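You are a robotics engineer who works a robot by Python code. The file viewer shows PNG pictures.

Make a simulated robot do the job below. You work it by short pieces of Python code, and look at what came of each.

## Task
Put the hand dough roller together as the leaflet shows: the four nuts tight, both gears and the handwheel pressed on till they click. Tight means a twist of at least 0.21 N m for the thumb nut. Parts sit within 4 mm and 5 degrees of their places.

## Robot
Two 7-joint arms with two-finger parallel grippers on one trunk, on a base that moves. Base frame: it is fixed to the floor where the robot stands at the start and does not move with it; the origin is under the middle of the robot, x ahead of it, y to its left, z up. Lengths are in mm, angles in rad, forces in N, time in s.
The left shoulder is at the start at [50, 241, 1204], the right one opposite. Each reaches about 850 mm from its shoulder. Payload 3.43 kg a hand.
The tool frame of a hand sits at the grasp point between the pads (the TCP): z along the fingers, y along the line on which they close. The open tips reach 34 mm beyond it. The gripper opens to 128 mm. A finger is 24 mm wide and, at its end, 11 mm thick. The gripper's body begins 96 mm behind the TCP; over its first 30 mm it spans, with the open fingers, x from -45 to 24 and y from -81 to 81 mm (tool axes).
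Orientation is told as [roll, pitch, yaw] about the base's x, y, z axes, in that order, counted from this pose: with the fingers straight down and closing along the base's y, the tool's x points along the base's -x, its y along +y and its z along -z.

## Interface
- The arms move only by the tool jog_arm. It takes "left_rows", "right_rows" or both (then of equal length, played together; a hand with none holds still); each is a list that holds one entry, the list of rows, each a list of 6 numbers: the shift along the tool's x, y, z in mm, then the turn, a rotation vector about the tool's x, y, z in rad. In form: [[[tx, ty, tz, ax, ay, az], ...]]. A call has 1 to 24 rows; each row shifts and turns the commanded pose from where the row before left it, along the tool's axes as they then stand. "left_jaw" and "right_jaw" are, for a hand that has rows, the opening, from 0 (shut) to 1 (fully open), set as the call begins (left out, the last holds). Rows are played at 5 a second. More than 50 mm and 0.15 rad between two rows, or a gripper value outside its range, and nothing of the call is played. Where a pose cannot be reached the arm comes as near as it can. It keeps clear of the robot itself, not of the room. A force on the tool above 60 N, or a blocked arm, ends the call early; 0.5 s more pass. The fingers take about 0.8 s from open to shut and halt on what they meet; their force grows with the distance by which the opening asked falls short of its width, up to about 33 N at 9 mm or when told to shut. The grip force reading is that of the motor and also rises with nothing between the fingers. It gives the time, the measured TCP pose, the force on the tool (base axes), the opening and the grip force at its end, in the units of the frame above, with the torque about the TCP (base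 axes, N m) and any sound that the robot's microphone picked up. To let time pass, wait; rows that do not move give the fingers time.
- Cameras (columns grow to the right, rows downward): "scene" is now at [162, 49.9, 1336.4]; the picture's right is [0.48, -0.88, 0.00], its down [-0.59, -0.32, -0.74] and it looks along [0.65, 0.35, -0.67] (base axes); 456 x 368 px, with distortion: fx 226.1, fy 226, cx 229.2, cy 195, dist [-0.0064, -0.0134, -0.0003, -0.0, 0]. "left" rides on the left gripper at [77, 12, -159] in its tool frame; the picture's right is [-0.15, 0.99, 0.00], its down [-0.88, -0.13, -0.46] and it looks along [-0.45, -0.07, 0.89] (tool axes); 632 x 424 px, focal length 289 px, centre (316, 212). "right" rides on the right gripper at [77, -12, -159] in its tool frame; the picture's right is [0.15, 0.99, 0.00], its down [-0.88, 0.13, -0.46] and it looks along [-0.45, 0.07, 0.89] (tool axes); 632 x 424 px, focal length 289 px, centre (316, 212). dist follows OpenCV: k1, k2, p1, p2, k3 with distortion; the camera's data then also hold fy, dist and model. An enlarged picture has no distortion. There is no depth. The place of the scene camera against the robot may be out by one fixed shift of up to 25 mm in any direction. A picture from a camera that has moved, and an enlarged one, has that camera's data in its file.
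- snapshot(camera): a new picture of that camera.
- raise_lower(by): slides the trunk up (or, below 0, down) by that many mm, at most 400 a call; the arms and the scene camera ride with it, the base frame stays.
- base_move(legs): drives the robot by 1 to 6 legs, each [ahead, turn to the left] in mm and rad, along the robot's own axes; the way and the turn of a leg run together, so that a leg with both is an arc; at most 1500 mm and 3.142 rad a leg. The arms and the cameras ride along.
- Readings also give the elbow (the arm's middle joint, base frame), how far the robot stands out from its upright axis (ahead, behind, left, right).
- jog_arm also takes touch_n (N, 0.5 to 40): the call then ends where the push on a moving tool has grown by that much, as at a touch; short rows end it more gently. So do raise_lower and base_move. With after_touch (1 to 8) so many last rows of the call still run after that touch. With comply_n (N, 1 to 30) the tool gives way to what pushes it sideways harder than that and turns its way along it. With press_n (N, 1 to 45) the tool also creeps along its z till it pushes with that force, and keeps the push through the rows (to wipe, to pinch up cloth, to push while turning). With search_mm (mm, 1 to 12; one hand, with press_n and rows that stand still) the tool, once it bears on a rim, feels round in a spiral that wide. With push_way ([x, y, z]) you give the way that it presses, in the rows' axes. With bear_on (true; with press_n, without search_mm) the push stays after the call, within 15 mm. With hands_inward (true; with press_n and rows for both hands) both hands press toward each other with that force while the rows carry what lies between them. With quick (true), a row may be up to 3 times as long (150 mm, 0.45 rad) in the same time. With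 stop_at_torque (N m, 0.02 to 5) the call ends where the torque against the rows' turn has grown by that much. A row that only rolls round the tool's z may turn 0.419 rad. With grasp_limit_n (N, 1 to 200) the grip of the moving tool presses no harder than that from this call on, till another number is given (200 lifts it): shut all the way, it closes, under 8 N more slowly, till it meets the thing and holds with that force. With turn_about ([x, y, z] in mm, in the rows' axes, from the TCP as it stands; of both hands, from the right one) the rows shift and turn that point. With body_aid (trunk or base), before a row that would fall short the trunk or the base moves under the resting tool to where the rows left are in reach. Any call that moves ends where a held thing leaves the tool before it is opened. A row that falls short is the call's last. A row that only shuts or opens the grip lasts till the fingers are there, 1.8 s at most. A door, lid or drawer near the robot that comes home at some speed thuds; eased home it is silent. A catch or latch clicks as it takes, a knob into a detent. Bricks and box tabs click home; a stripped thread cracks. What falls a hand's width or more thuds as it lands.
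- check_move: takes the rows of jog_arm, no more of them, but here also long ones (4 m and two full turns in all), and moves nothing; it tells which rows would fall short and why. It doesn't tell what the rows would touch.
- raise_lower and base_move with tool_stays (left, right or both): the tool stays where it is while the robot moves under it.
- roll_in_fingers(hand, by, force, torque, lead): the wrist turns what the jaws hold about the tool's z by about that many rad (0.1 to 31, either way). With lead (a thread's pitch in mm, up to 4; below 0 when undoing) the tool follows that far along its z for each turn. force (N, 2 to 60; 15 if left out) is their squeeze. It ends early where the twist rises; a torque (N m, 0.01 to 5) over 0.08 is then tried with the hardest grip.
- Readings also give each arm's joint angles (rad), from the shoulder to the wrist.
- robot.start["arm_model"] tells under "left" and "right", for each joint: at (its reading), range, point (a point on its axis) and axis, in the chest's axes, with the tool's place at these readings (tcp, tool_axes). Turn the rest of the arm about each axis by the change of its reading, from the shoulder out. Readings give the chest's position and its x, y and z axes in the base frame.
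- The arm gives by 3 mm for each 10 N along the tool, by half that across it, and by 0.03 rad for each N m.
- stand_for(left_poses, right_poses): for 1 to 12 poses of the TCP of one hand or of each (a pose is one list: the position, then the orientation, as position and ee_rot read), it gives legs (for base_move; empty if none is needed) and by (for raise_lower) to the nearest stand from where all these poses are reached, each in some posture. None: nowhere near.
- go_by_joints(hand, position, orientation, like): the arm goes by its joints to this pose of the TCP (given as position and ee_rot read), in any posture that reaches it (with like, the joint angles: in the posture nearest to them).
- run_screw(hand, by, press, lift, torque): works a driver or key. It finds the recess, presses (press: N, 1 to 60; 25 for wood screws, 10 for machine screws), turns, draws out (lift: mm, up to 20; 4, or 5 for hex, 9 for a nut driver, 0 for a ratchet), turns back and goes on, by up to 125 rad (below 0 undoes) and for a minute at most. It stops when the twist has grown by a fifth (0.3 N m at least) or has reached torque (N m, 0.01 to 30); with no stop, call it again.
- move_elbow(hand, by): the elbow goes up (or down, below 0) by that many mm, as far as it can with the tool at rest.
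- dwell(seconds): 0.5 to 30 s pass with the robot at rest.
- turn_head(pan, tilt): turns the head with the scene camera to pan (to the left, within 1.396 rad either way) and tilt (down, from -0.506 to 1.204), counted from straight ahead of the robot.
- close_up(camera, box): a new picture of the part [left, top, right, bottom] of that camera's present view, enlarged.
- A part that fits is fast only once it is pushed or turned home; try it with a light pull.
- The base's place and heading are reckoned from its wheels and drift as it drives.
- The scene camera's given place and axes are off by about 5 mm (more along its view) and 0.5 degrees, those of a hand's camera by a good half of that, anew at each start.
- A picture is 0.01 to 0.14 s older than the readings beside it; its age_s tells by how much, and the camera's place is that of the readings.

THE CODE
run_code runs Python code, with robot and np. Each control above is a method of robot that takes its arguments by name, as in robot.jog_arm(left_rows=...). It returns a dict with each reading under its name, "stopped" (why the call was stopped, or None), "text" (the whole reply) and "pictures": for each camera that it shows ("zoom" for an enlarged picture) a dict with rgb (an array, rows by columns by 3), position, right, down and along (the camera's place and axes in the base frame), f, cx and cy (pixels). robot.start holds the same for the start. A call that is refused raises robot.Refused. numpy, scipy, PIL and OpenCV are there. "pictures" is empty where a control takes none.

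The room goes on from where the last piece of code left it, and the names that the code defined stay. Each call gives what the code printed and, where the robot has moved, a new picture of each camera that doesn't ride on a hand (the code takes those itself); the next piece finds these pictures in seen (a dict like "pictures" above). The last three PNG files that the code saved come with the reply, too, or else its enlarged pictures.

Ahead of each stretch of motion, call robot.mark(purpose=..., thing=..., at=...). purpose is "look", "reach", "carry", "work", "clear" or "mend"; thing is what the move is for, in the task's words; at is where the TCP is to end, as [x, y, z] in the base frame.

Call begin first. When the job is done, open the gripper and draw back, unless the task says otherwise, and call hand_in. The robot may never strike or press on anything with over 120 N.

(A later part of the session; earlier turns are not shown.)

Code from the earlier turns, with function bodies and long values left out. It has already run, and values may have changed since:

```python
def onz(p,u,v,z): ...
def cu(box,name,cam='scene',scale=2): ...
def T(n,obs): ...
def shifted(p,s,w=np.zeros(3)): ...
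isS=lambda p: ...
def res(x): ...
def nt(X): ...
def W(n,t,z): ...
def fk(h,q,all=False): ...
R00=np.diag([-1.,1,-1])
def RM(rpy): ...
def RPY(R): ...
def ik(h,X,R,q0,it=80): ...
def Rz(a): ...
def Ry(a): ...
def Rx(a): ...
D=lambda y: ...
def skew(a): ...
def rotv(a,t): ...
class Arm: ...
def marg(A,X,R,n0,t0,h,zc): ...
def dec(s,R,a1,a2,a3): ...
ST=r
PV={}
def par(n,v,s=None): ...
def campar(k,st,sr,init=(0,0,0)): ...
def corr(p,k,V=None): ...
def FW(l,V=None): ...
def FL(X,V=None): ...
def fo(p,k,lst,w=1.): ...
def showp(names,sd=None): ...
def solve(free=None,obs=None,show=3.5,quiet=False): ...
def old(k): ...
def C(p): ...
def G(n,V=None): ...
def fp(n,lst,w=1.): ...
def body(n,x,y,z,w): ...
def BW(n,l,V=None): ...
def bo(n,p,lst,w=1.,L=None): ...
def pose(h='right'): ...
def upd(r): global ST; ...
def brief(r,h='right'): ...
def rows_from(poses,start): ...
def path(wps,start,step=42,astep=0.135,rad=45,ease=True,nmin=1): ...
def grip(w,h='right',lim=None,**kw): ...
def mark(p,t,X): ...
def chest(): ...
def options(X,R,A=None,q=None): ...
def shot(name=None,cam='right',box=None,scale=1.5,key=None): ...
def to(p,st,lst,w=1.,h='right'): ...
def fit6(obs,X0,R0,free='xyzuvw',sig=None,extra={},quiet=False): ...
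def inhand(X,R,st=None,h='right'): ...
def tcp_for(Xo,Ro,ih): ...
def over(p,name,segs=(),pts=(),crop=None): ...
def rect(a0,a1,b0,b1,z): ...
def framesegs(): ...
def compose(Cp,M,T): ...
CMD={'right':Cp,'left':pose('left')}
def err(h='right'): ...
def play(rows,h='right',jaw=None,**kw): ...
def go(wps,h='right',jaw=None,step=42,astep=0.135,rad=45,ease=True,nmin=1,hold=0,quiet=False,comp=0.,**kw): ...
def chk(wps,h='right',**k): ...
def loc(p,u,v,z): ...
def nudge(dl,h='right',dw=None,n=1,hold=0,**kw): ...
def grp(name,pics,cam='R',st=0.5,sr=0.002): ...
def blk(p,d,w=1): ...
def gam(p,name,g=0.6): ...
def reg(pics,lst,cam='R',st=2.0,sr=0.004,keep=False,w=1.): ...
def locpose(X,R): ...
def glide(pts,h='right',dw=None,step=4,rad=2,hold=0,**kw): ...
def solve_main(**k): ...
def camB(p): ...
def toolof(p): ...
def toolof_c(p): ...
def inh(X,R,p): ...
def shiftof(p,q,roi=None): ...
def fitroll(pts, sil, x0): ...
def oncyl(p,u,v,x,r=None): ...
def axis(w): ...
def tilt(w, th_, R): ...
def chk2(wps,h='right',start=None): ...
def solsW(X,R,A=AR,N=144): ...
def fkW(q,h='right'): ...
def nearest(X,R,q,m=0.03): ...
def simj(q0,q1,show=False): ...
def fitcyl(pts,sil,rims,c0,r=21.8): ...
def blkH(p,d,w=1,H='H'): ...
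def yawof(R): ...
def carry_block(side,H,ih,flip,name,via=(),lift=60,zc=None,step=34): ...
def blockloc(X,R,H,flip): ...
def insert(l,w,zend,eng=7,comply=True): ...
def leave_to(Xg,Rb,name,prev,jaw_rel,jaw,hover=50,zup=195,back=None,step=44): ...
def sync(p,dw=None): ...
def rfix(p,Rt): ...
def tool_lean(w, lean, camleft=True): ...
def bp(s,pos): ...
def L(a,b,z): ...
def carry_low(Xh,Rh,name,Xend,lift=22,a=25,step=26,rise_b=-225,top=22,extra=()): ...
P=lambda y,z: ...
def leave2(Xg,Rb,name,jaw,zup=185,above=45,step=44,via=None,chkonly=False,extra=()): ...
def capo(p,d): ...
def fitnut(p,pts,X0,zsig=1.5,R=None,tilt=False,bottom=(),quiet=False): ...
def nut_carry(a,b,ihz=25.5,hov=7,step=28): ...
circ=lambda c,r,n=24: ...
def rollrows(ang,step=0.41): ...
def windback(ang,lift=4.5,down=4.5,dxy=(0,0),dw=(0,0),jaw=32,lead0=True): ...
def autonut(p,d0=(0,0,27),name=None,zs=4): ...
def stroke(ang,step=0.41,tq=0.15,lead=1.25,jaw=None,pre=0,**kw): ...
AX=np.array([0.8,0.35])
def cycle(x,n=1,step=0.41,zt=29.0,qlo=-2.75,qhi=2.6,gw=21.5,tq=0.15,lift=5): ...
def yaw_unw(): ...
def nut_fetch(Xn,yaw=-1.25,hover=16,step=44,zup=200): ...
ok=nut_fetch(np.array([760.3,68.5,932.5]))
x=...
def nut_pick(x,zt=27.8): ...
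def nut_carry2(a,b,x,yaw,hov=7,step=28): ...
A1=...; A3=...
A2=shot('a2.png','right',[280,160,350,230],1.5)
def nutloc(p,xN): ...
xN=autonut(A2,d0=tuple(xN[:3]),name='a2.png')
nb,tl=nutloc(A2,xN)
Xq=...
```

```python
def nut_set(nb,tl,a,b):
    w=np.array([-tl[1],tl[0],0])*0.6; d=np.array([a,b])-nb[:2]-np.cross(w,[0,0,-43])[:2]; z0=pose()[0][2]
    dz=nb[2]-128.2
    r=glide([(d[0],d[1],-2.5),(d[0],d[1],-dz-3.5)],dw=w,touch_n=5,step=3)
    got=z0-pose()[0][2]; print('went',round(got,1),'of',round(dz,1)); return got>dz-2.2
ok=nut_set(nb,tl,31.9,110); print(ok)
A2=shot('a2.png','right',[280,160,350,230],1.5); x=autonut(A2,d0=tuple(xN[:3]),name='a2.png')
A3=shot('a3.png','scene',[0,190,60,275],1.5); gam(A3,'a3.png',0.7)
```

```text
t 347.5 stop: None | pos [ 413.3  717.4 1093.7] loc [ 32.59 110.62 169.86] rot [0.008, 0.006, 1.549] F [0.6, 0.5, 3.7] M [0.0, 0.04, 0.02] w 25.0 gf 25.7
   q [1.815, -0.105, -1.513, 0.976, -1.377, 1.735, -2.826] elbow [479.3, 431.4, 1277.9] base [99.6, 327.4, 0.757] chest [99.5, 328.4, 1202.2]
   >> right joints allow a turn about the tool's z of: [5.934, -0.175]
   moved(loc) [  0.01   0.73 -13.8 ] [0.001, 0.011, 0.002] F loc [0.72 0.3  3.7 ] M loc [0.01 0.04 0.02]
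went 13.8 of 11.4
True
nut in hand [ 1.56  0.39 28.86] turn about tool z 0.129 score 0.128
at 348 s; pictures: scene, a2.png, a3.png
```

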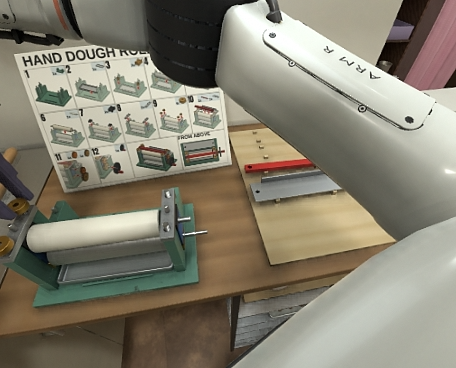

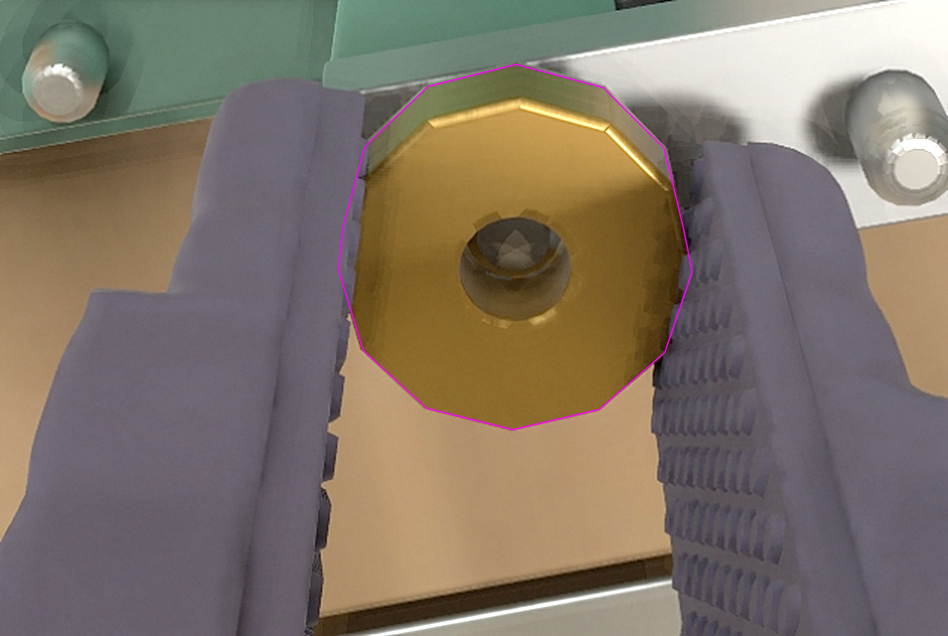

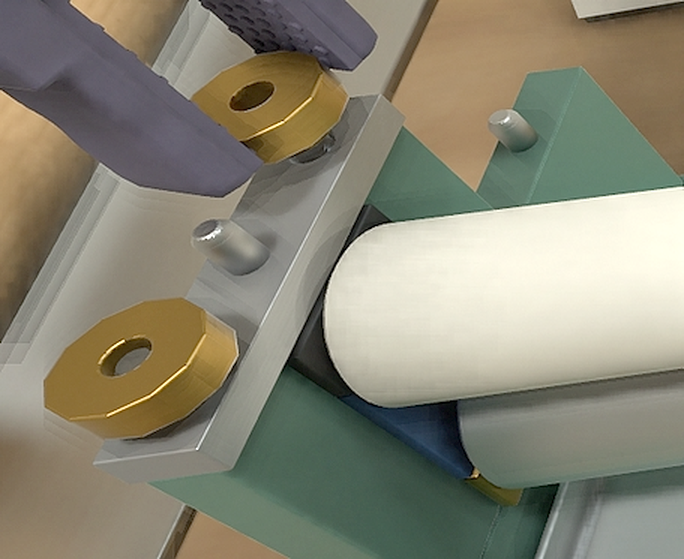

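```python
def short(r):
    print('t',r['clock'],'loc',FL(r['right_position']),'yaw',r['right_ee_rot'][2],'q7',r['right_joint angles'][6],'F',r['right_contact_force'],'Mz',r['right_moment'][2],'w',r['right_width'],(r['stopped'] or '')[:60],[l for l in r['text'].split('\n') if 'sound' in l or 'short' in l or 'heard' in l])
def run_down(first=True,x=None,nmax=7,zt=28.6,ang=5.37,gw=21.3,tq=0.15,lift=5):
    tot=0
    for i in range(nmax):
        if not(first and i==0):
            back=5.236-x[3]; off=x[:2]-AX; dxy=np.where(np.abs(off)>0.7,off*0.7,0)
            r=play([[0.]*6,[dxy[0],dxy[1],-lift,0,0,0]]+rollrows(-back)+[[0,0,lift+np.clip(x[2]-zt,-2,2)*0.7,0,0,0]],jaw=32); short(r)
            x=autonut(shot(None,'right',[280,160,350,230],1.5),d0=(0.8,0.3,zt))
            if r['stopped'] or np.abs(x[:2]-AX).max()>2.6 or abs(x[2]-zt)>2.8: print('CHECK'); return x,None
            a=ang; pre=2
        else: a=ang; pre=1
        n=int(np.ceil(a/0.415)); y0=ST['right_ee_rot'][2]
        r=upd(robot.jog_arm(right_rows=[[[0.]*6]],right_jaw=gw/128))
        r=play([[0,0,1.25*a/n/(2*np.pi),0,0,a/n]]*n,stop_at_torque=tq); short(r)
        x=autonut(shot(None,'right',[280,160,350,230],1.5),d0=(0.8,0.3,zt),name='a2.png')
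        tot+=(y0-r['right_ee_rot'][2])%(2*np.pi)
        print('=== total',round(tot,2),'nut top z ~',round(FL(pose()[0])[2]-x[2]+1.1,1))
        if r['stopped'] or np.linalg.norm(r['right_contact_force'])>9: break
    return x,r
mark('work','thumb nut',FW([31.9,110,164.5]))
x,r=run_down()
A3=shot('a3.png','scene',[0,190,60,275],1.5); gam(A3,'a3.png',0.7)
A1=shot('a1.png','right',[210,80,430,270],1.5); gam(A1,'a1.png',0.7)
```

```text
t 351.2 loc [ 31.07 110.77 168.26] yaw 2.462 q7 2.468 F [0.0, -1.3, 2.0] Mz 0.03 w 25.4  []
nut in hand [ 1.65  0.41 28.1 ] turn about tool z 0.143 score 0.14
=== total 5.37 nut top z ~ 141.3
t 354.9 loc [ 32.   111.42 166.46] yaw 1.28 q7 -2.552 F [0.3, -1.2, -0.2] Mz -0.01 w 32.4  []
nut in hand [ 1.59 -1.   27.45] turn about tool z 0.01 score 0.155
t 359.0 loc [ 32.2  109.69 165.36] yaw 2.187 q7 2.735 F [0.8, 0.7, 0.7] Mz -0.02 w 26.8  []
nut in hand [ 1.48  0.35 26.52] turn about tool z -0.03 score 0.161
=== total 10.75 nut top z ~ 139.9
t 363.3 loc [ 31.18 110.11 167.26] yaw 1.17 q7 -2.433 F [0.1, 0.5, 0.5] Mz 0.01 w 32.4  []
nut in hand [ 0.34 -0.13 28.59] turn about tool z 0.014 score 0.152
t 367.5 loc [ 31.4  110.14 166.96] yaw 2.079 q7 2.848 F [3.0, -1.9, 0.5] Mz 0.04 w 25.3  []
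nut in hand [ 0.83  0.36 27.48] turn about tool z -0.133 score 0.137
=== total 16.12 nut top z ~ 140.6
t 371.7 loc [ 31.7  109.74 166.06] yaw 1.171 q7 -2.436 F [0.1, -0.9, -0.1] Mz -0.02 w 32.4  []
nut in hand [ 1.39 -0.77 27.85] turn about tool z -0.066 score 0.149
t 375.7 loc [ 31.75 108.89 165.16] yaw 2.076 q7 2.852 F [3.6, -3.5, 0.1] Mz 0.01 w 25.3  []
nut in hand [-0.77  0.37 27.67] turn about tool z 0.134 score 0.139
=== total 21.5 nut top z ~ 138.6
t 379.9 loc [ 32.74 112.14 164.76] yaw 0.898 q7 -2.168 F [0.8, 0.4, -0.3] Mz 0.0 w 32.3  []
nut in hand [ 1.3  -1.9  27.55] turn about tool z -0.07 score 0.138
t 383.7 loc [ 31.06 108.68 163.56] yaw 2.865 q7 2.087 F [-2.2, 0.6, 0.0] Mz 0.06 w 25.6 stopped in row 12 (right hand): the torque grew by the amoun []
nut in hand [ 1.17  0.31 28.12] turn about tool z 0.089 score 0.146
=== total 25.81 nut top z ~ 136.5
at 384 s; pictures: scene, a2.png, a3.png, a1.png
```

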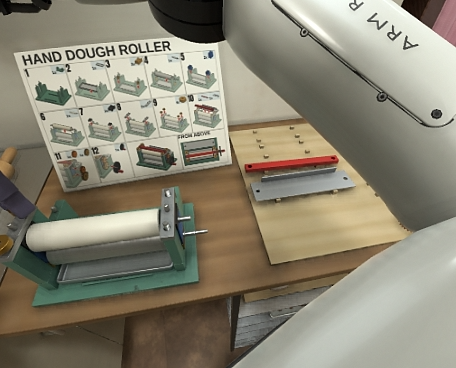

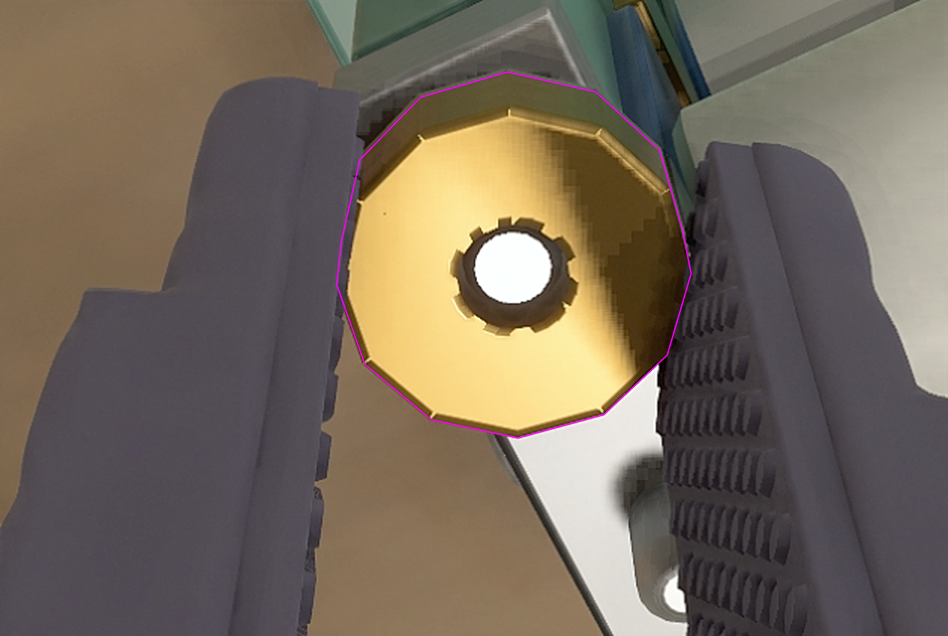

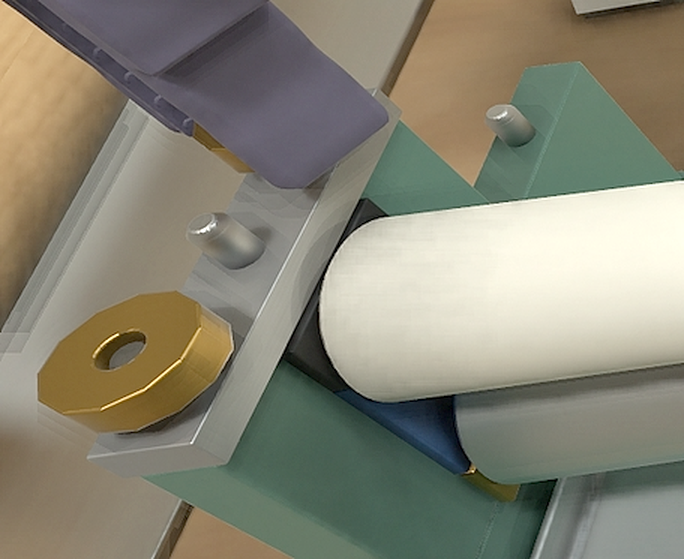

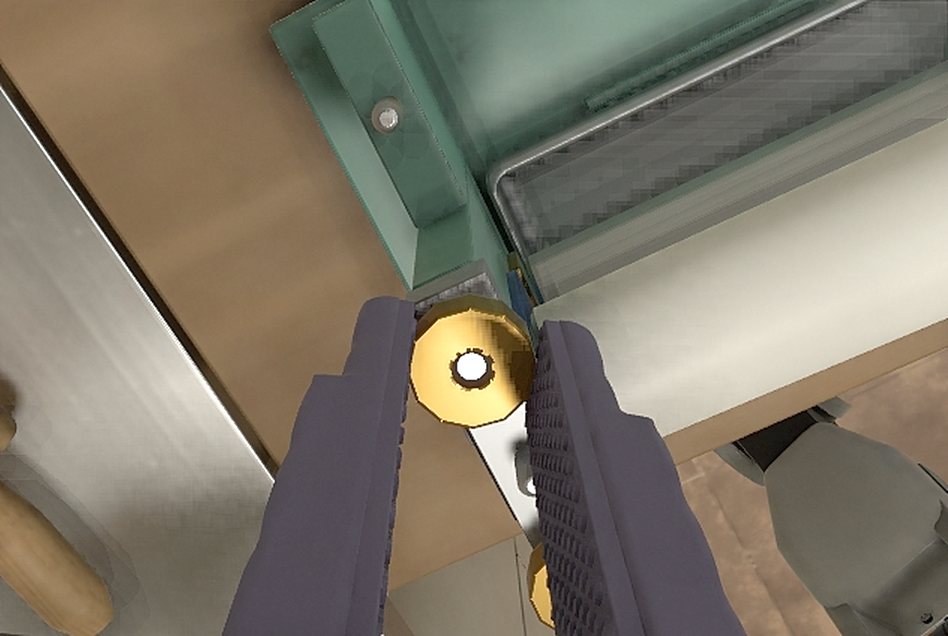

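```python
def tighten(n=9,tq=0.4):
    r=upd(robot.jog_arm(right_rows=[[[0.]*6]],right_jaw=17.3/128)); short(r); y0=r['right_ee_rot'][2]
    r=play([[0,0,0,0,0,0.05]]*n,stop_at_torque=tq); short(r)
    x=autonut(shot(None,'right',[280,160,350,230],1.5),d0=(0.8,0.3,28),name='a2.png')
    print('turned',round((y0-r['right_ee_rot'][2])%(2*np.pi),3),'fingers from the pin line',round(np.degrees((r['right_ee_rot'][2]+np.pi/2-PV['fyaw'])%np.pi)))
    return x,r
x,r=tighten()
```

```text
t 384.5 loc [ 31.06 108.68 163.56] yaw 2.859 q7 2.091 F [-3.7, -1.3, 0.3] Mz 0.15 w 25.0  []
t 387.4 loc [ 32.54 109.07 164.66] yaw 2.416 q7 2.525 F [-1.5, -1.5, 0.7] Mz 0.27 w 27.0  []
nut in hand [-0.21  0.32 27.12] turn about tool z -0.181 score 0.154
turned 0.443 fingers from the pin line 31
at 387 s; pictures: scene, a2.png
```

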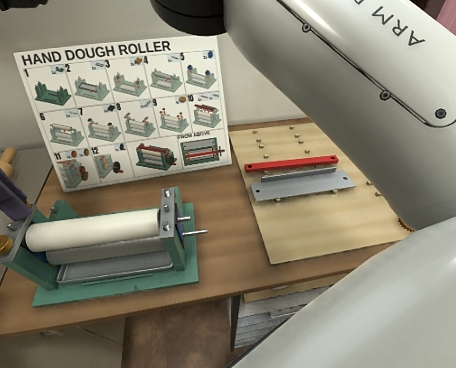

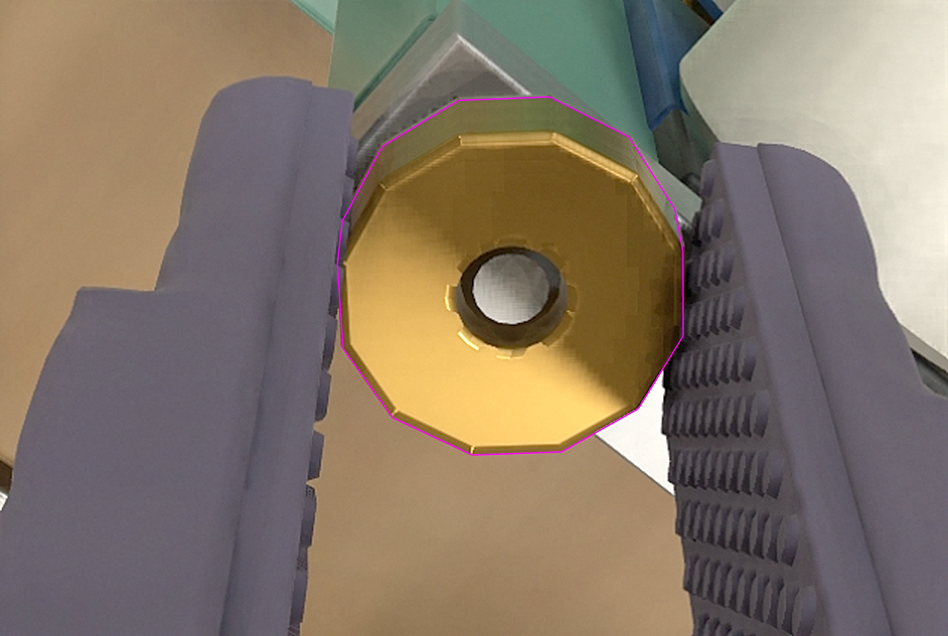

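```python
r=play([[0,0,0,0,0,0.04]]*3+[[0.]*6]*2); short(r)
x=autonut(shot(None,'right',[280,160,350,230],1.5),d0=(0.8,0.3,28),name='a2.png')
print([robot.snapshot(camera='right').get('right_moment') for i in range(3)])
```

```text
t 388.6 loc [ 32.75 108.06 164.96] yaw 2.288 q7 2.649 F [-1.7, -2.0, -0.1] Mz 0.16 w 27.0  []
nut in hand [-1.11  0.36 27.21] turn about tool z 0.217 score 0.157
[None, None, None]
at 389 s; pictures: scene, a2.png
```

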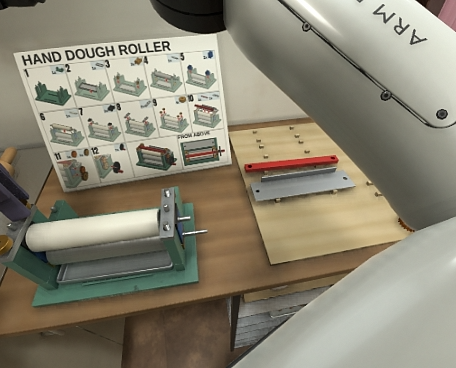

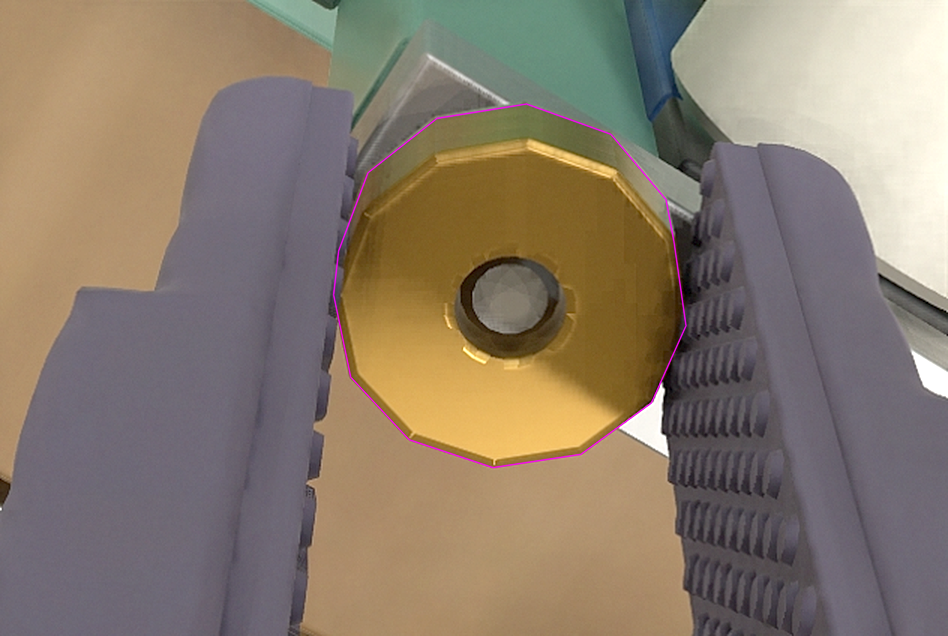

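```python
r=play([[0.]*6,[x[0]-AX[0],0,-4.5,0,0,0]]+rollrows(-(2*np.pi/6-x[3]))+[[0,0,5.5,0,0,0]],jaw=30); short(r)
x=autonut(shot(None,'right',[280,160,350,230],1.5),d0=(0.8,0.3,27))
x,r=tighten(n=5,tq=0.33)
```

```text
t 390.8 loc [ 32.14 109.81 163.56] yaw 3.112 q7 1.85 F [-0.3, 0.2, -0.5] Mz -0.02 w 29.7  []
nut in hand [ 0.67  1.06 26.33] turn about tool z 0.01 score 0.162
t 391.6 loc [ 32.85 109.07 162.36] yaw 3.112 q7 1.852 F [0.3, -2.0, -0.1] Mz 0.01 w 26.8  []
t 393.3 loc [ 32.73 109.01 162.16] yaw 2.863 q7 2.091 F [-0.6, -4.7, -0.4] Mz -0.03 w 26.1  []
nut in hand [ 0.05  0.39 25.75] turn about tool z -0.257 score 0.152
turned 0.249 fingers from the pin line 57
at 393 s; pictures: scene, a2.png
```

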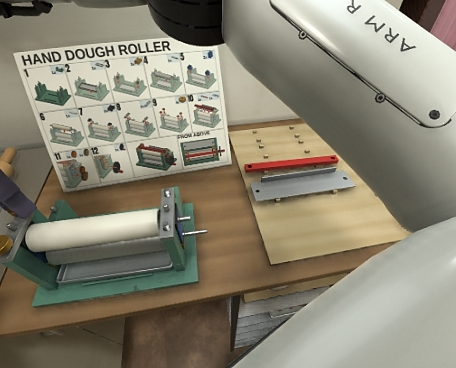

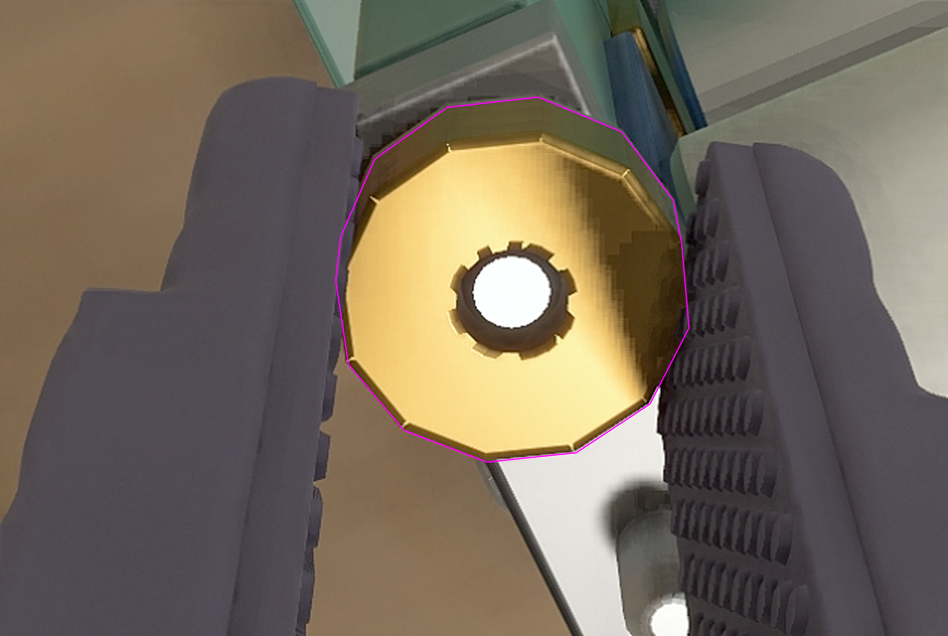

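```python
r=play([[0.]*6]+[[0,0,0,0,0,0.07]]*6,jaw=0,stop_at_torque=0.32); short(r); print(r['right_grip_force'])
x=autonut(shot(None,'right',[280,160,350,230],1.5),d0=(0.8,0.3,26),name='a2.png'); print('nut yaw',(r['right_ee_rot'][2]-x[3])%(np.pi/6),2.596%(np.pi/6))
```

```text
t 394.8 loc [ 32.16 108.87 161.86] yaw 2.711 q7 2.244 F [-1.5, -1.4, 0.7] Mz -0.01 w 25.2 stopped in row 5 (right hand): the torque grew by the amount []
27.8
nut in hand [ 0.82  0.44 26.17] turn about tool z 0.101 score 0.139
nut yaw 0.5160381967188421 0.5016048976068048
at 395 s; pictures: scene, a2.png
```

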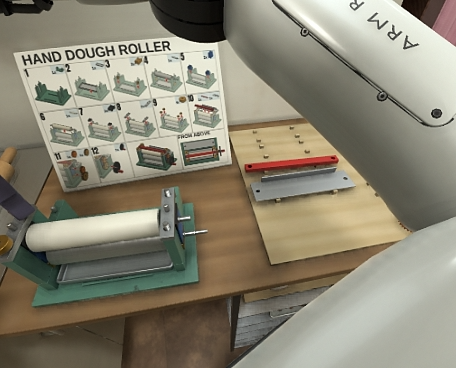

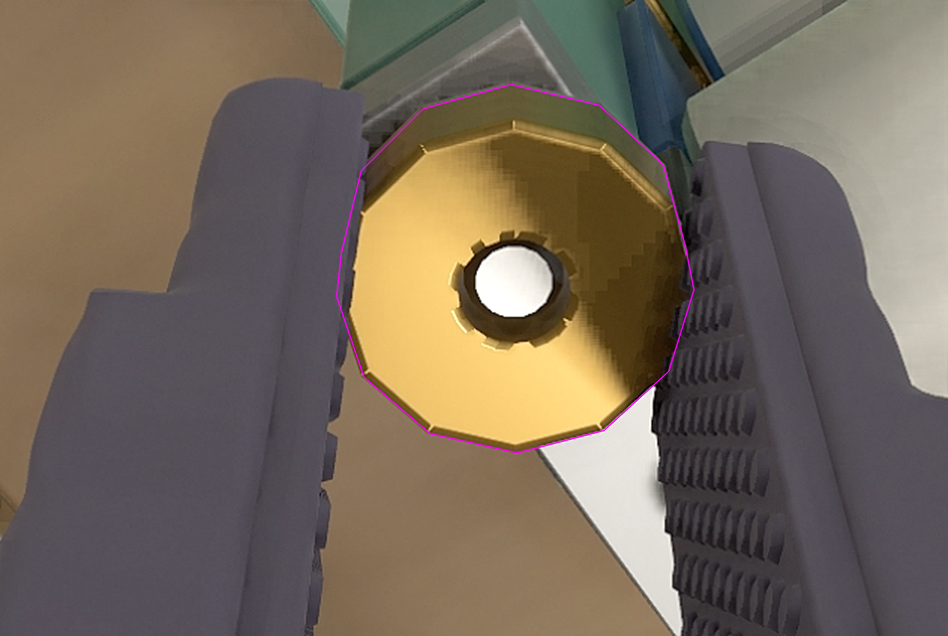

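```python
Xn3=np.array([778.5,18.,932.5])
ok=nut_fetch(Xn3,yaw=-1.1); print(ok)
if ok:
    A2=shot('a2.png','right',[270,135,370,225],1.5); Xt,Rt=toolof_c(A2); x=autonut(A2,d0=tuple(Rt.T@(Xn3-Xt)),name='a2.png')
    if np.abs(x[:2]).max()<9 and 45<x[2]<56:
        xN=nut_pick(x)
        if 24<ST['right_width']<28:
            print(nut_carry2(-31.9,-110,xN,1.72))
            A1=shot('a1.png','right',[210,80,430,270],1.5); gam(A1,'a1.png',0.7)
A3=shot('a3.png','scene',[0,190,60,275],1.5); gam(A3,'a3.png',0.7)
```

```text
23 rows: every row is in reach
t 395.5 stop: None | pos [ 413.4  715.6 1085.7] loc [ 32.16 108.87 161.86] rot [0.005, 0.0, 2.711] F [0.3, -0.6, -0.3] M [0.01, 0.03, 0.0] w 33.3 gf 0.0
   q [1.981, -0.117, -1.826, 0.995, -1.065, 1.559, 2.244] elbow [466.6, 421.1, 1315.7] base [99.6, 327.4, 0.757] chest [99.5, 328.1, 1200.9]
   >> right joints allow a turn about the tool's z of: [0.873, -5.236]
t 400.5 stop: None | pos [778.6  22.1 980.2] loc [ 179.49 -660.94   56.36] rot [-0.001, -0.006, -1.101] F [0.1, -0.3, 0.1] M [-0.02, 0.01, -0.04] w 42.1 gf 0.1
   q [1.843, 1.744, -1.723, 1.326, -1.651, 1.674, -1.7] elbow [492.8, -58.2, 1187.7] base [99.6, 327.4, 0.757] chest [99.3, 329.4, 1199.2]
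   >> right joints allow a turn about the tool's z of: [4.712, -1.222]
   miss(loc) [ 1.29  3.89 -2.3 ] [-0.006, -0.0, -0.001]
True
nut in hand [-1.32 -3.1  45.98] turn about tool z -0.11 score 0.162
t 401.6 stop: None | pos [778.5  18.9 964.8] loc [ 178.47 -663.97   40.96] rot [0.0, 0.001, -0.987] F [-0.5, -0.5, 0.3] M [0.01, -0.04, 0.0] w 36.3 gf 0.1
   q [1.93, 1.765, -1.834, 1.33, -1.658, 1.642, -1.824] elbow [486.9, -58.4, 1181.6] base [99.6, 327.4, 0.757] chest [99.3, 329.6, 1199.3]
   >> right joints allow a turn about the tool's z of: [4.712, -1.047]
   miss(loc) [3.29 3.55 0.48] [0.001, 0.0, 0.003]
nut in hand [-0.03  0.25 31.74] turn about tool z 0.007 score 0.161
t 402.1 stop: None | pos [776.5  17.9 961.7] loc [ 176.26 -664.35   37.86] rot [0.0, 0.001, -0.987] F [0.3, 0.4, 0.1] M [-0.02, 0.01, -0.01] w 36.3 gf 0.0
   q [1.925, 1.765, -1.84, 1.328, -1.655, 1.63, -1.826] elbow [486.9, -58.4, 1181.6] base [99.6, 327.4, 0.757] chest [99.3, 329.5, 1199.3]
   >> right joints allow a turn about the tool's z of: [4.712, -1.047]
   miss(loc) [0.96 4.01 1.31] [0.001, 0.0, 0.003]
t 402.9 stop: None | pos [776.4  17.9 961.6] loc [ 176.17 -664.32   37.76] rot [0.0, -0.001, -0.988] F [0.3, 0.5, 0.2] M [0.03, -0.01, 0.01] w 25.1 gf 26.7
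   q [1.925, 1.765, -1.84, 1.328, -1.655, 1.63, -1.826] elbow [488.4, -62.3, 1178.7] base [99.6, 327.4, 0.757] chest [99.3, 329.6, 1199.2]
   >> right joints allow a turn about the tool's z of: [4.712, -1.047]
nut in hand [ 0.38  0.32 29.83] turn about tool z 0.127 score 0.135
27 rows: every row is in reach
t 404.5 stop: stopped in row 6 (right hand): the held thing left the tool; the commanded pose is now the measured one | pos [ 735.1   76.  1004.6] loc [ 153.58 -596.71   80.76] rot [-0.002, -0.012, -0.71] F [0.4, 0.7, -0.3] M [-0.01, 0.0, -0.01] w 17.2 gf 0.1
   q [1.943, 1.805, -1.724, 1.632, -1.656, 1.78, -1.85] elbow [478.3, -67.5, 1179.9] base [99.6, 327.4, 0.757] chest [99.3, 329.5, 1199.4]
   >> right joints allow a turn about the tool's z of: [4.712, -1.047]
   >> stopped in row 6 (right hand): the held thing left the tool; the commanded pose is now the measured one
   miss(loc) [ 185.48 -486.71 -104.34] [0.001, -0.016, -2.43]
False
at 404 s; pictures: scene, a0.png, a1.png, a3.png
```

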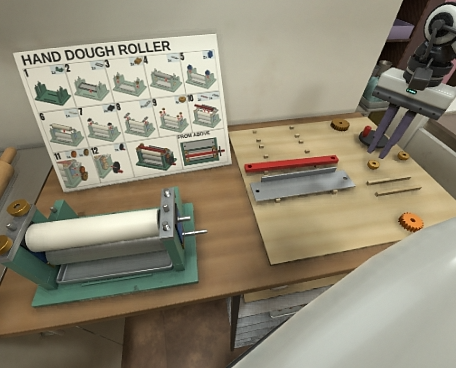

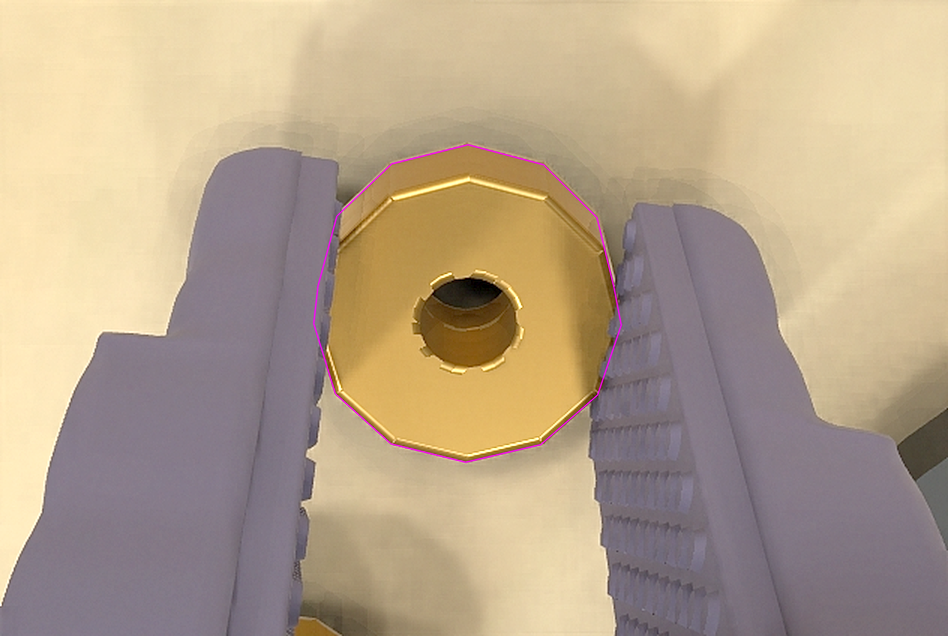

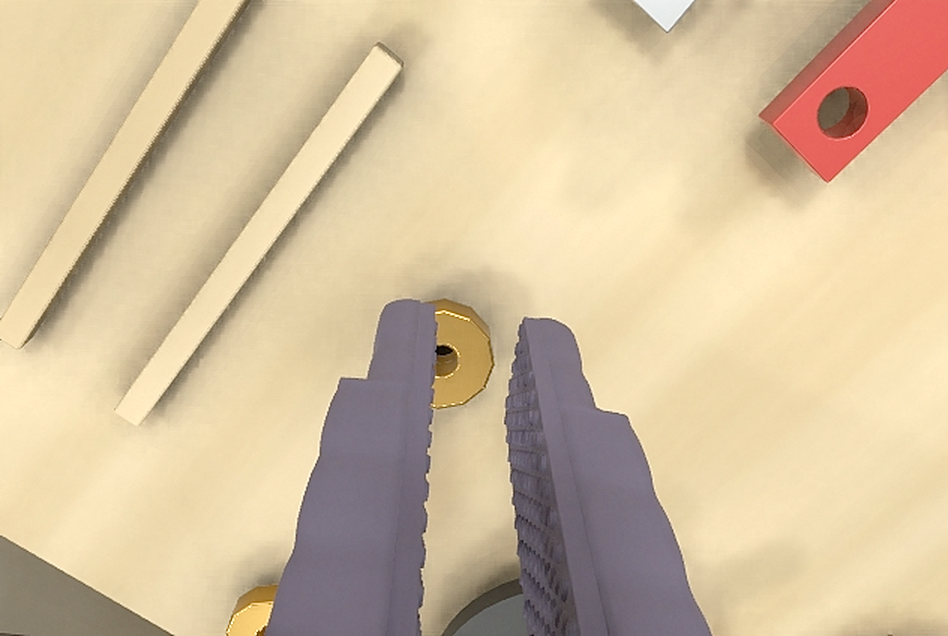

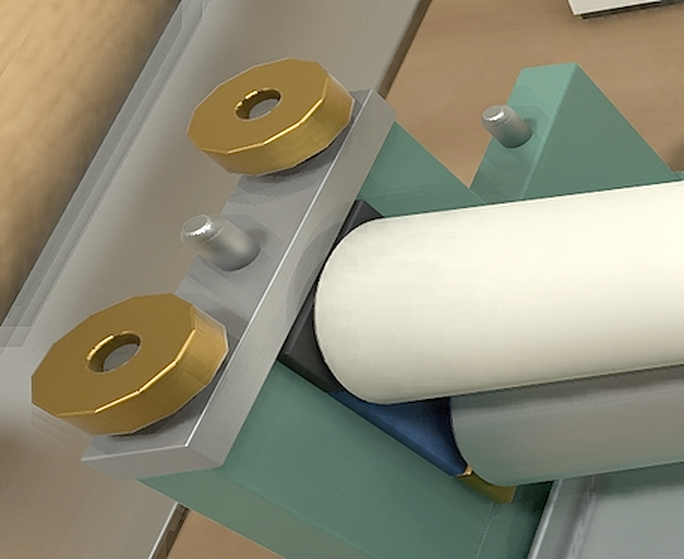

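```python
Xn3=onz(C(A1),445,358,932.5); print(Xn3)
mark('mend','thumb nut',Xn3+[0,0,25])
r=go([(Xn3+[0,0,34+10],D(-0.71))],jaw=42,step=16)
A2=shot('a2.png','right',[270,135,370,225],1.5); Xt,Rt=toolof_c(A2); x=autonut(A2,d0=tuple(Rt.T@(Xn3-Xt)),name='a2.png')
```

```text
[743.37  61.28 932.5 ]
t 405.8 stop: None | pos [744.8  62.8 975.6] loc [ 159.02 -612.16   51.76] rot [-0.003, 0.002, -0.71] F [-0.5, 0.3, 0.2] M [-0.01, -0.03, 0.0] w 42.3 gf 0.1
   q [1.901, 1.81, -1.775, 1.564, -1.648, 1.689, -1.915] elbow [475.3, -66.8, 1179.2] base [99.6, 327.4, 0.757] chest [99.3, 329.6, 1199.4]
   >> right joints allow a turn about the tool's z of: [4.887, -1.047]
   miss(loc) [ 1.81  1.03 -0.9 ] [0.0, 0.004, 0.0]
nut in hand [-0.04  0.66 42.15] turn about tool z 0.186 score 0.164
at 406 s; pictures: scene, a2.png
```

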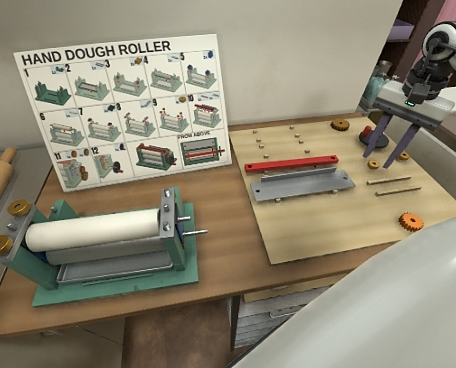

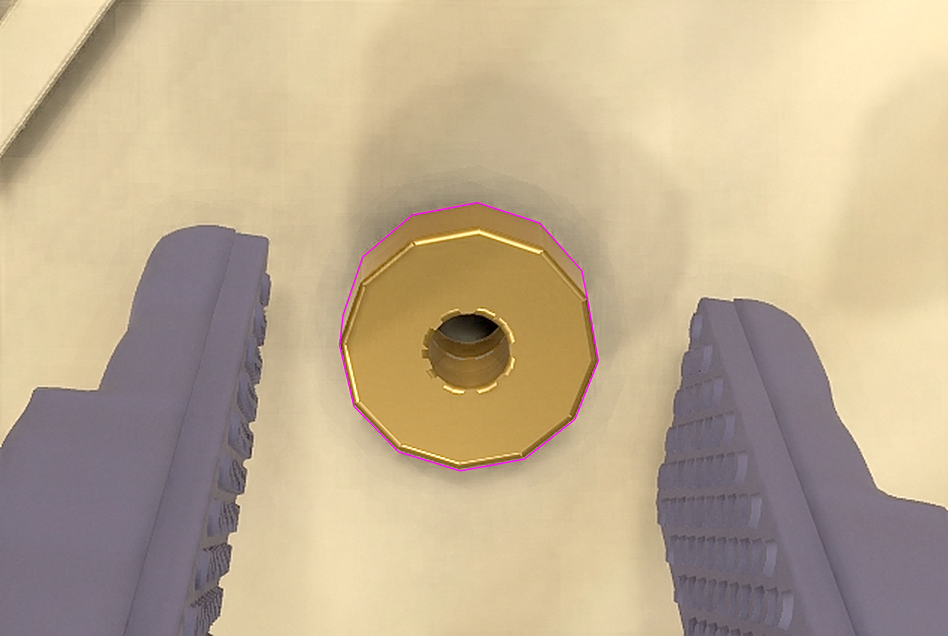

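```python
def nut_pick(x,zt=25.3,gw=20):
    X0,R0_=CMD['right']; Xg=X0+R0_@np.array([x[0]-AX[0],x[1]-AX[1],x[2]-zt]); Rg=R0_@Rz(x[3])
    r=go([(Xg+[0,0,10],Rg),(Xg,Rg)],jaw=36,step=12,rad=5,quiet=True); short(r)
    p=shot(None,'right',[275,150,365,230],1.5); x=autonut(p,d0=(0.8,0.3,zt))
    if abs(x[0]-AX[0])>1.6 or x[2]-zt>1.4:
        X0,R0_=CMD['right']; r=go([(X0+R0_@np.array([x[0]-AX[0],x[1]-AX[1],x[2]-zt]),R0_)],ease=False,quiet=True); short(r)
    r=upd(robot.jog_arm(right_rows=[[[0.]*6]],right_jaw=gw/128)); short(r); print(r['right_grip_force'])
    p=shot(None,'right',[275,150,365,230],1.5); return autonut(p,d0=(0.8,0.3,zt),name='a0.png')
xN=nut_pick(x)
if 24<ST['right_width']<28:
    print(nut_carry2(-31.9,-110,xN,1.72))
    A1=shot('a1.png','right',[210,80,430,270],1.5); gam(A1,'a1.png',0.7)
```

```text
t 406.8 loc [ 159.91 -614.73   34.66] yaw -0.892 q7 -1.737 F [-0.2, -0.2, 0.5] Mz -0.02 w 36.3  []
nut in hand [ 1.11  0.19 27.27] turn about tool z 0.027 score 0.161
t 407.3 loc [ 158.82 -615.55   33.06] yaw -0.892 q7 -1.738 F [-0.1, 0.2, -0.9] Mz 0.01 w 36.3  []
t 408.2 loc [ 158.67 -615.71   33.06] yaw -0.892 q7 -1.738 F [-0.9, 0.3, 0.1] Mz 0.02 w 25.2  []
19.2
nut in hand [ 1.72  0.31 24.55] turn about tool z 0.149 score 0.139
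24 rows: every row is in reach
t 413.4 stop: None | pos [ 414.7  486.8 1105.2] loc [ -33.25 -110.39  181.36] rot [-0.001, -0.003, 1.722] F [-0.4, 0.5, -0.5] M [-0.01, -0.02, -0.01] w 25.2 gf 20.1
   q [1.988, 0.593, -1.531, 2.058, -1.138, 1.646, -2.616] elbow [588.0, 242.1, 1309.5] base [99.6, 327.4, 0.757] chest [99.3, 329.5, 1199.1]
   >> right joints allow a turn about the tool's z of: [6.283, -0.349]
   miss(loc) [-1.35 -0.39  1.54] [0.003, -0.001, 0.002]
True
at 413 s; pictures: scene, a0.png, a1.png
```

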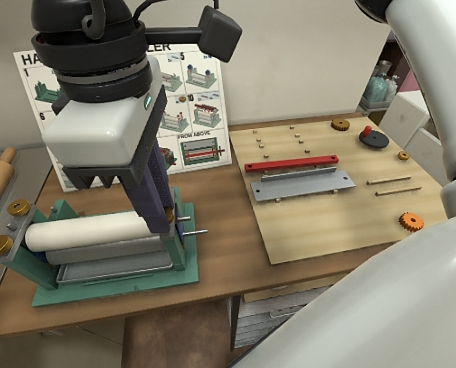

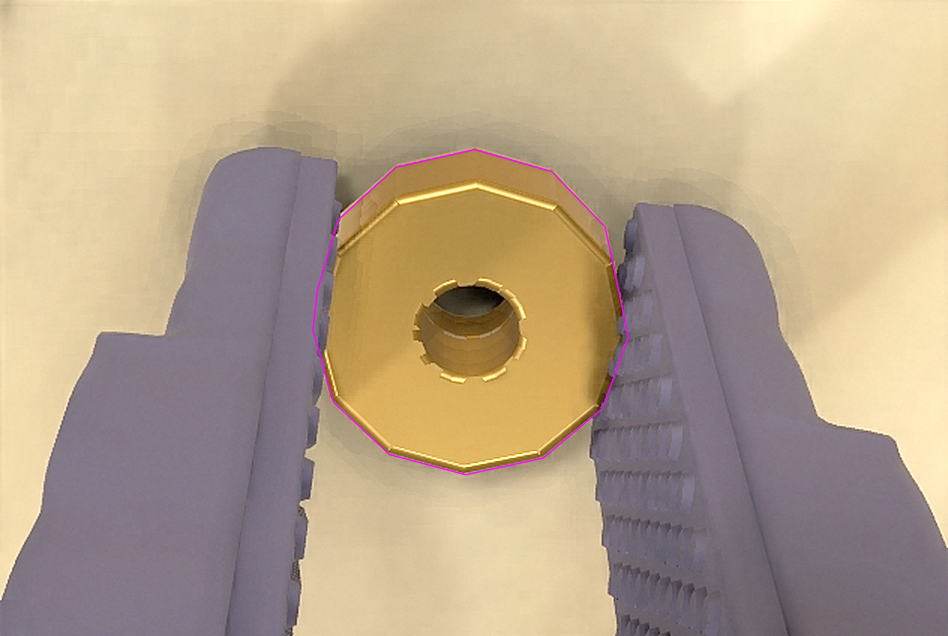

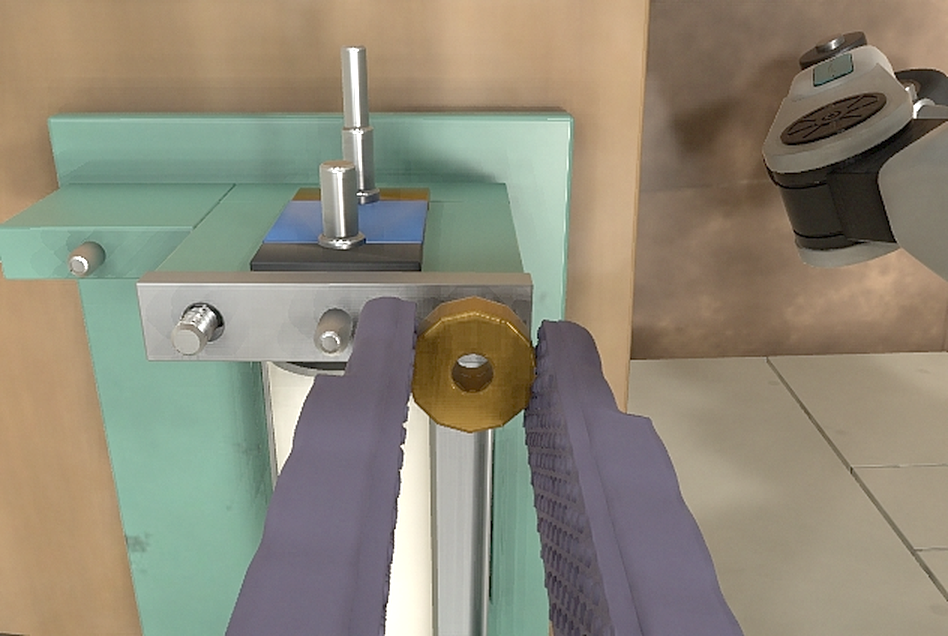

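```python
A2=shot('a2.png','right',[280,160,350,230],1.5); SHZ=shot('shz.png','right',[240,85,330,165],1.5); gam(SHZ,'shz.png',0.7); SHW=A1
reg([A1,A2,SHZ],[(A1,'sa,-sb,zs',187,340),(A1,'ap,-sb,zpin',79,266),(A1,'ab2,-br,0',48,119),(A1,'af,-br,0',574,117),(A1,'-a2,RO,0',505,184),(A1,'a2,RO,0',235,185),(A1,'a2,RO,zr',192,228),(A1,'ab,RO,0',62,184)])
xN=autonut(A2,d0=tuple(xN[:3]),name='a2.png'); nb,tl=nutloc(A2,xN)
obs=[(A1,'cL,-cW,0',137,283),(A1,'-cL,-cW,0',532,285),(A1,'cL,cW,0',149,360),(A1,'0,0,cP',329,342)]
Xc,Rc_=fit6(obs,FW([0,-110,122]),Rz(PV['fyaw']),free='xyzw',sig=[3,3,0.5,.03,.03,.1]); locpose(Xc,Rc_)
```

```text
rms 1.89
  off  ab,RO,0 (62, 184) [ 5.06 -0.03]
h40 cam shift loc [ 1.5   2.04 -0.71] rot [0.0061, 0.001, 0.001]
nut in hand [ 1.75  0.42 25.15] turn about tool z 0.166 score 0.145
tool [ -32.24 -108.55  179.61] nut bottom [ -32.9  -110.95  140.07] tilt [0.001, -0.006, -1.0]
fit rms 0.84 d [-0.84  0.33 -0.65] [0.0, 0.0, -0.008] {} sd [0.162, 0.209, 0.485, 0.003]
loc [  -0.84 -109.67  121.35] rot [0.0, 0.0, -0.008]
at 413 s; pictures: shz.png, a2.png
```

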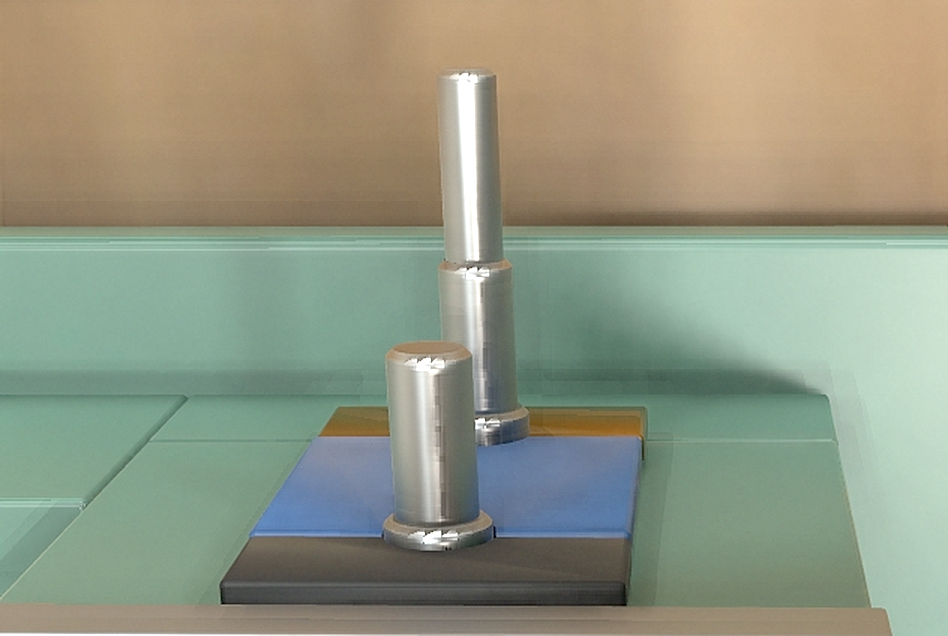

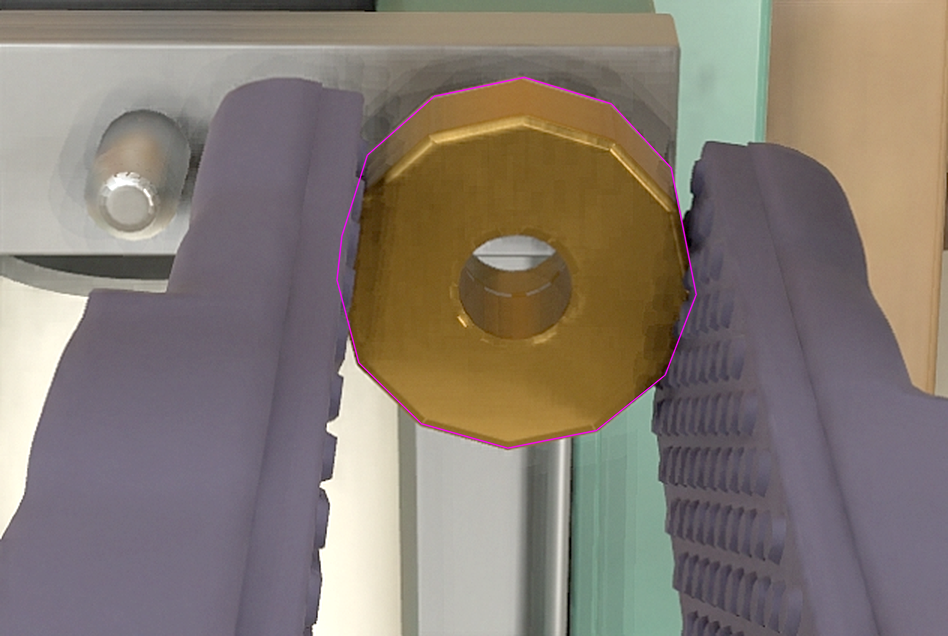

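```python
def run_down(ys,first=True,x=None,nmax=7,zt=28.3,span=5.42,gw=21.0,tq=0.15,lift=5):
    tot=0; y=yawof(CMD['right'][1]@R00)
    for i in range(nmax):
        if not(first and i==0):
            k=np.floor((ys+0.12-y+x[3])/(np.pi/6)); back=k*np.pi/6-x[3]; off=x[:2]-AX; dxy=np.where(np.abs(off)>0.7,off*0.7,0)
            up=lift+max(0,zt-x[2])
            r=play([[0.]*6,[dxy[0],dxy[1],-up,0,0,0]]+rollrows(-back)+[[0,0,up+np.clip(x[2]-zt,-3,2)*0.8,0,0,0]],jaw=32); short(r); y+=back
            x=autonut(shot(None,'right',[280,160,350,230],1.5),d0=(0.8,0.3,zt))
            if r['stopped'] or np.abs(x[:2]-AX).max()>2.8 or abs(x[2]-zt)>3: print('CHECK'); return x,None
            r=upd(robot.jog_arm(right_rows=[[[0.]*6]],right_jaw=gw/128))
        a=y-(ys-span); n=int(np.ceil(a/0.417)); y0=ST['right_ee_rot'][2]
        r=play([[0,0,1.25*a/n/(2*np.pi),0,0,a/n]]*n,stop_at_torque=tq); short(r); y-=a
        x=autonut(shot(None,'right',[280,160,350,230],1.5),d0=(0.8,0.3,zt),name='a2.png')
        tot+=(y0-r['right_ee_rot'][2])%(2*np.pi)
        print('=== total',round(tot,2),'nut top z ~',round(FL(pose()[0])[2]-x[2]+1.1,1))
        if r['stopped'] or np.linalg.norm(r['right_contact_force'])>9: break
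    return x,r
ok=nut_set(nb,tl,-31.9,-110); print(ok)
if ok:
    mark('work','thumb nut',FW([-31.9,-110,164.5]))
    x,r=run_down(1.75)
A3=shot('a3.png','scene',[135,175,210,255],1.5); gam(A3,'a3.png',0.7)
A1=shot('a1.png','right',[210,80,430,270],1.5); gam(A1,'a1.png',0.7)
```

```text
t 415.3 stop: stopped in row 6 (right hand): the force on the tool changed by as much as was asked; the commanded pose now lies on the row's line, as far along as the tool got | pos [ 416.2  488.8 1089.9] loc [ -31.23 -108.91  166.06] rot [0.0, -0.003, 1.72] F [-0.5, 1.0, 1.1] M [0.02, 0.0, -0.04] w 25.2 gf 19.4
   q [1.97, 0.599, -1.56, 2.077, -1.169, 1.614, -2.615] elbow [590.4, 243.0, 1304.6] base [99.6, 327.4, 0.757] chest [100.6, 328.3, 1202.2]
   >> right joints allow a turn about the tool's z of: [6.283, -0.349]
   >> stopped in row 6 (right hand): the force on the tool changed by as much as was asked; the commanded pose now lies on the row's line, as far along as the tool got
   moved(loc) [  2.02   1.48 -15.3 ] [0.0, 0.001, -0.002] F loc [-0.19  1.1   1.1 ] M loc [ 0.02 -0.01 -0.04]
went 15.3 of 11.9
True
t 418.3 loc [ -33.53 -110.3   165.06] yaw 2.61 q7 2.464 F [-2.1, -0.5, 2.3] Mz 0.05 w 25.2  []
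nut in hand [ 1.65  0.4  24.81] turn about tool z 0.146 score 0.14
=== total 5.39 nut top z ~ 141.3
t 422.8 loc [ -31.54 -111.64  169.86] yaw 1.425 q7 -2.285 F [-0.2, -0.7, 3.0] Mz 0.0 w 32.0  []
nut in hand [ 0.28  1.16 28.43] turn about tool z 0.038 score 0.163
t 427.1 loc [ -31.16 -110.4   167.66] yaw 2.61 q7 2.489 F [-2.8, 0.0, 2.8] Mz 0.04 w 27.1  []
nut in hand [ 0.53  0.4  27.49] turn about tool z 0.001 score 0.163
=== total 10.49 nut top z ~ 141.3
t 431.3 loc [ -30.14 -110.81  169.76] yaw 1.568 q7 -2.426 F [-0.1, -0.3, 4.2] Mz 0.0 w 32.0  []
nut in hand [ 1.2   1.64 31.72] turn about tool z 0.003 score 0.16
CHECK
at 431 s; pictures: scene, a2.png, a3.png, a1.png
```

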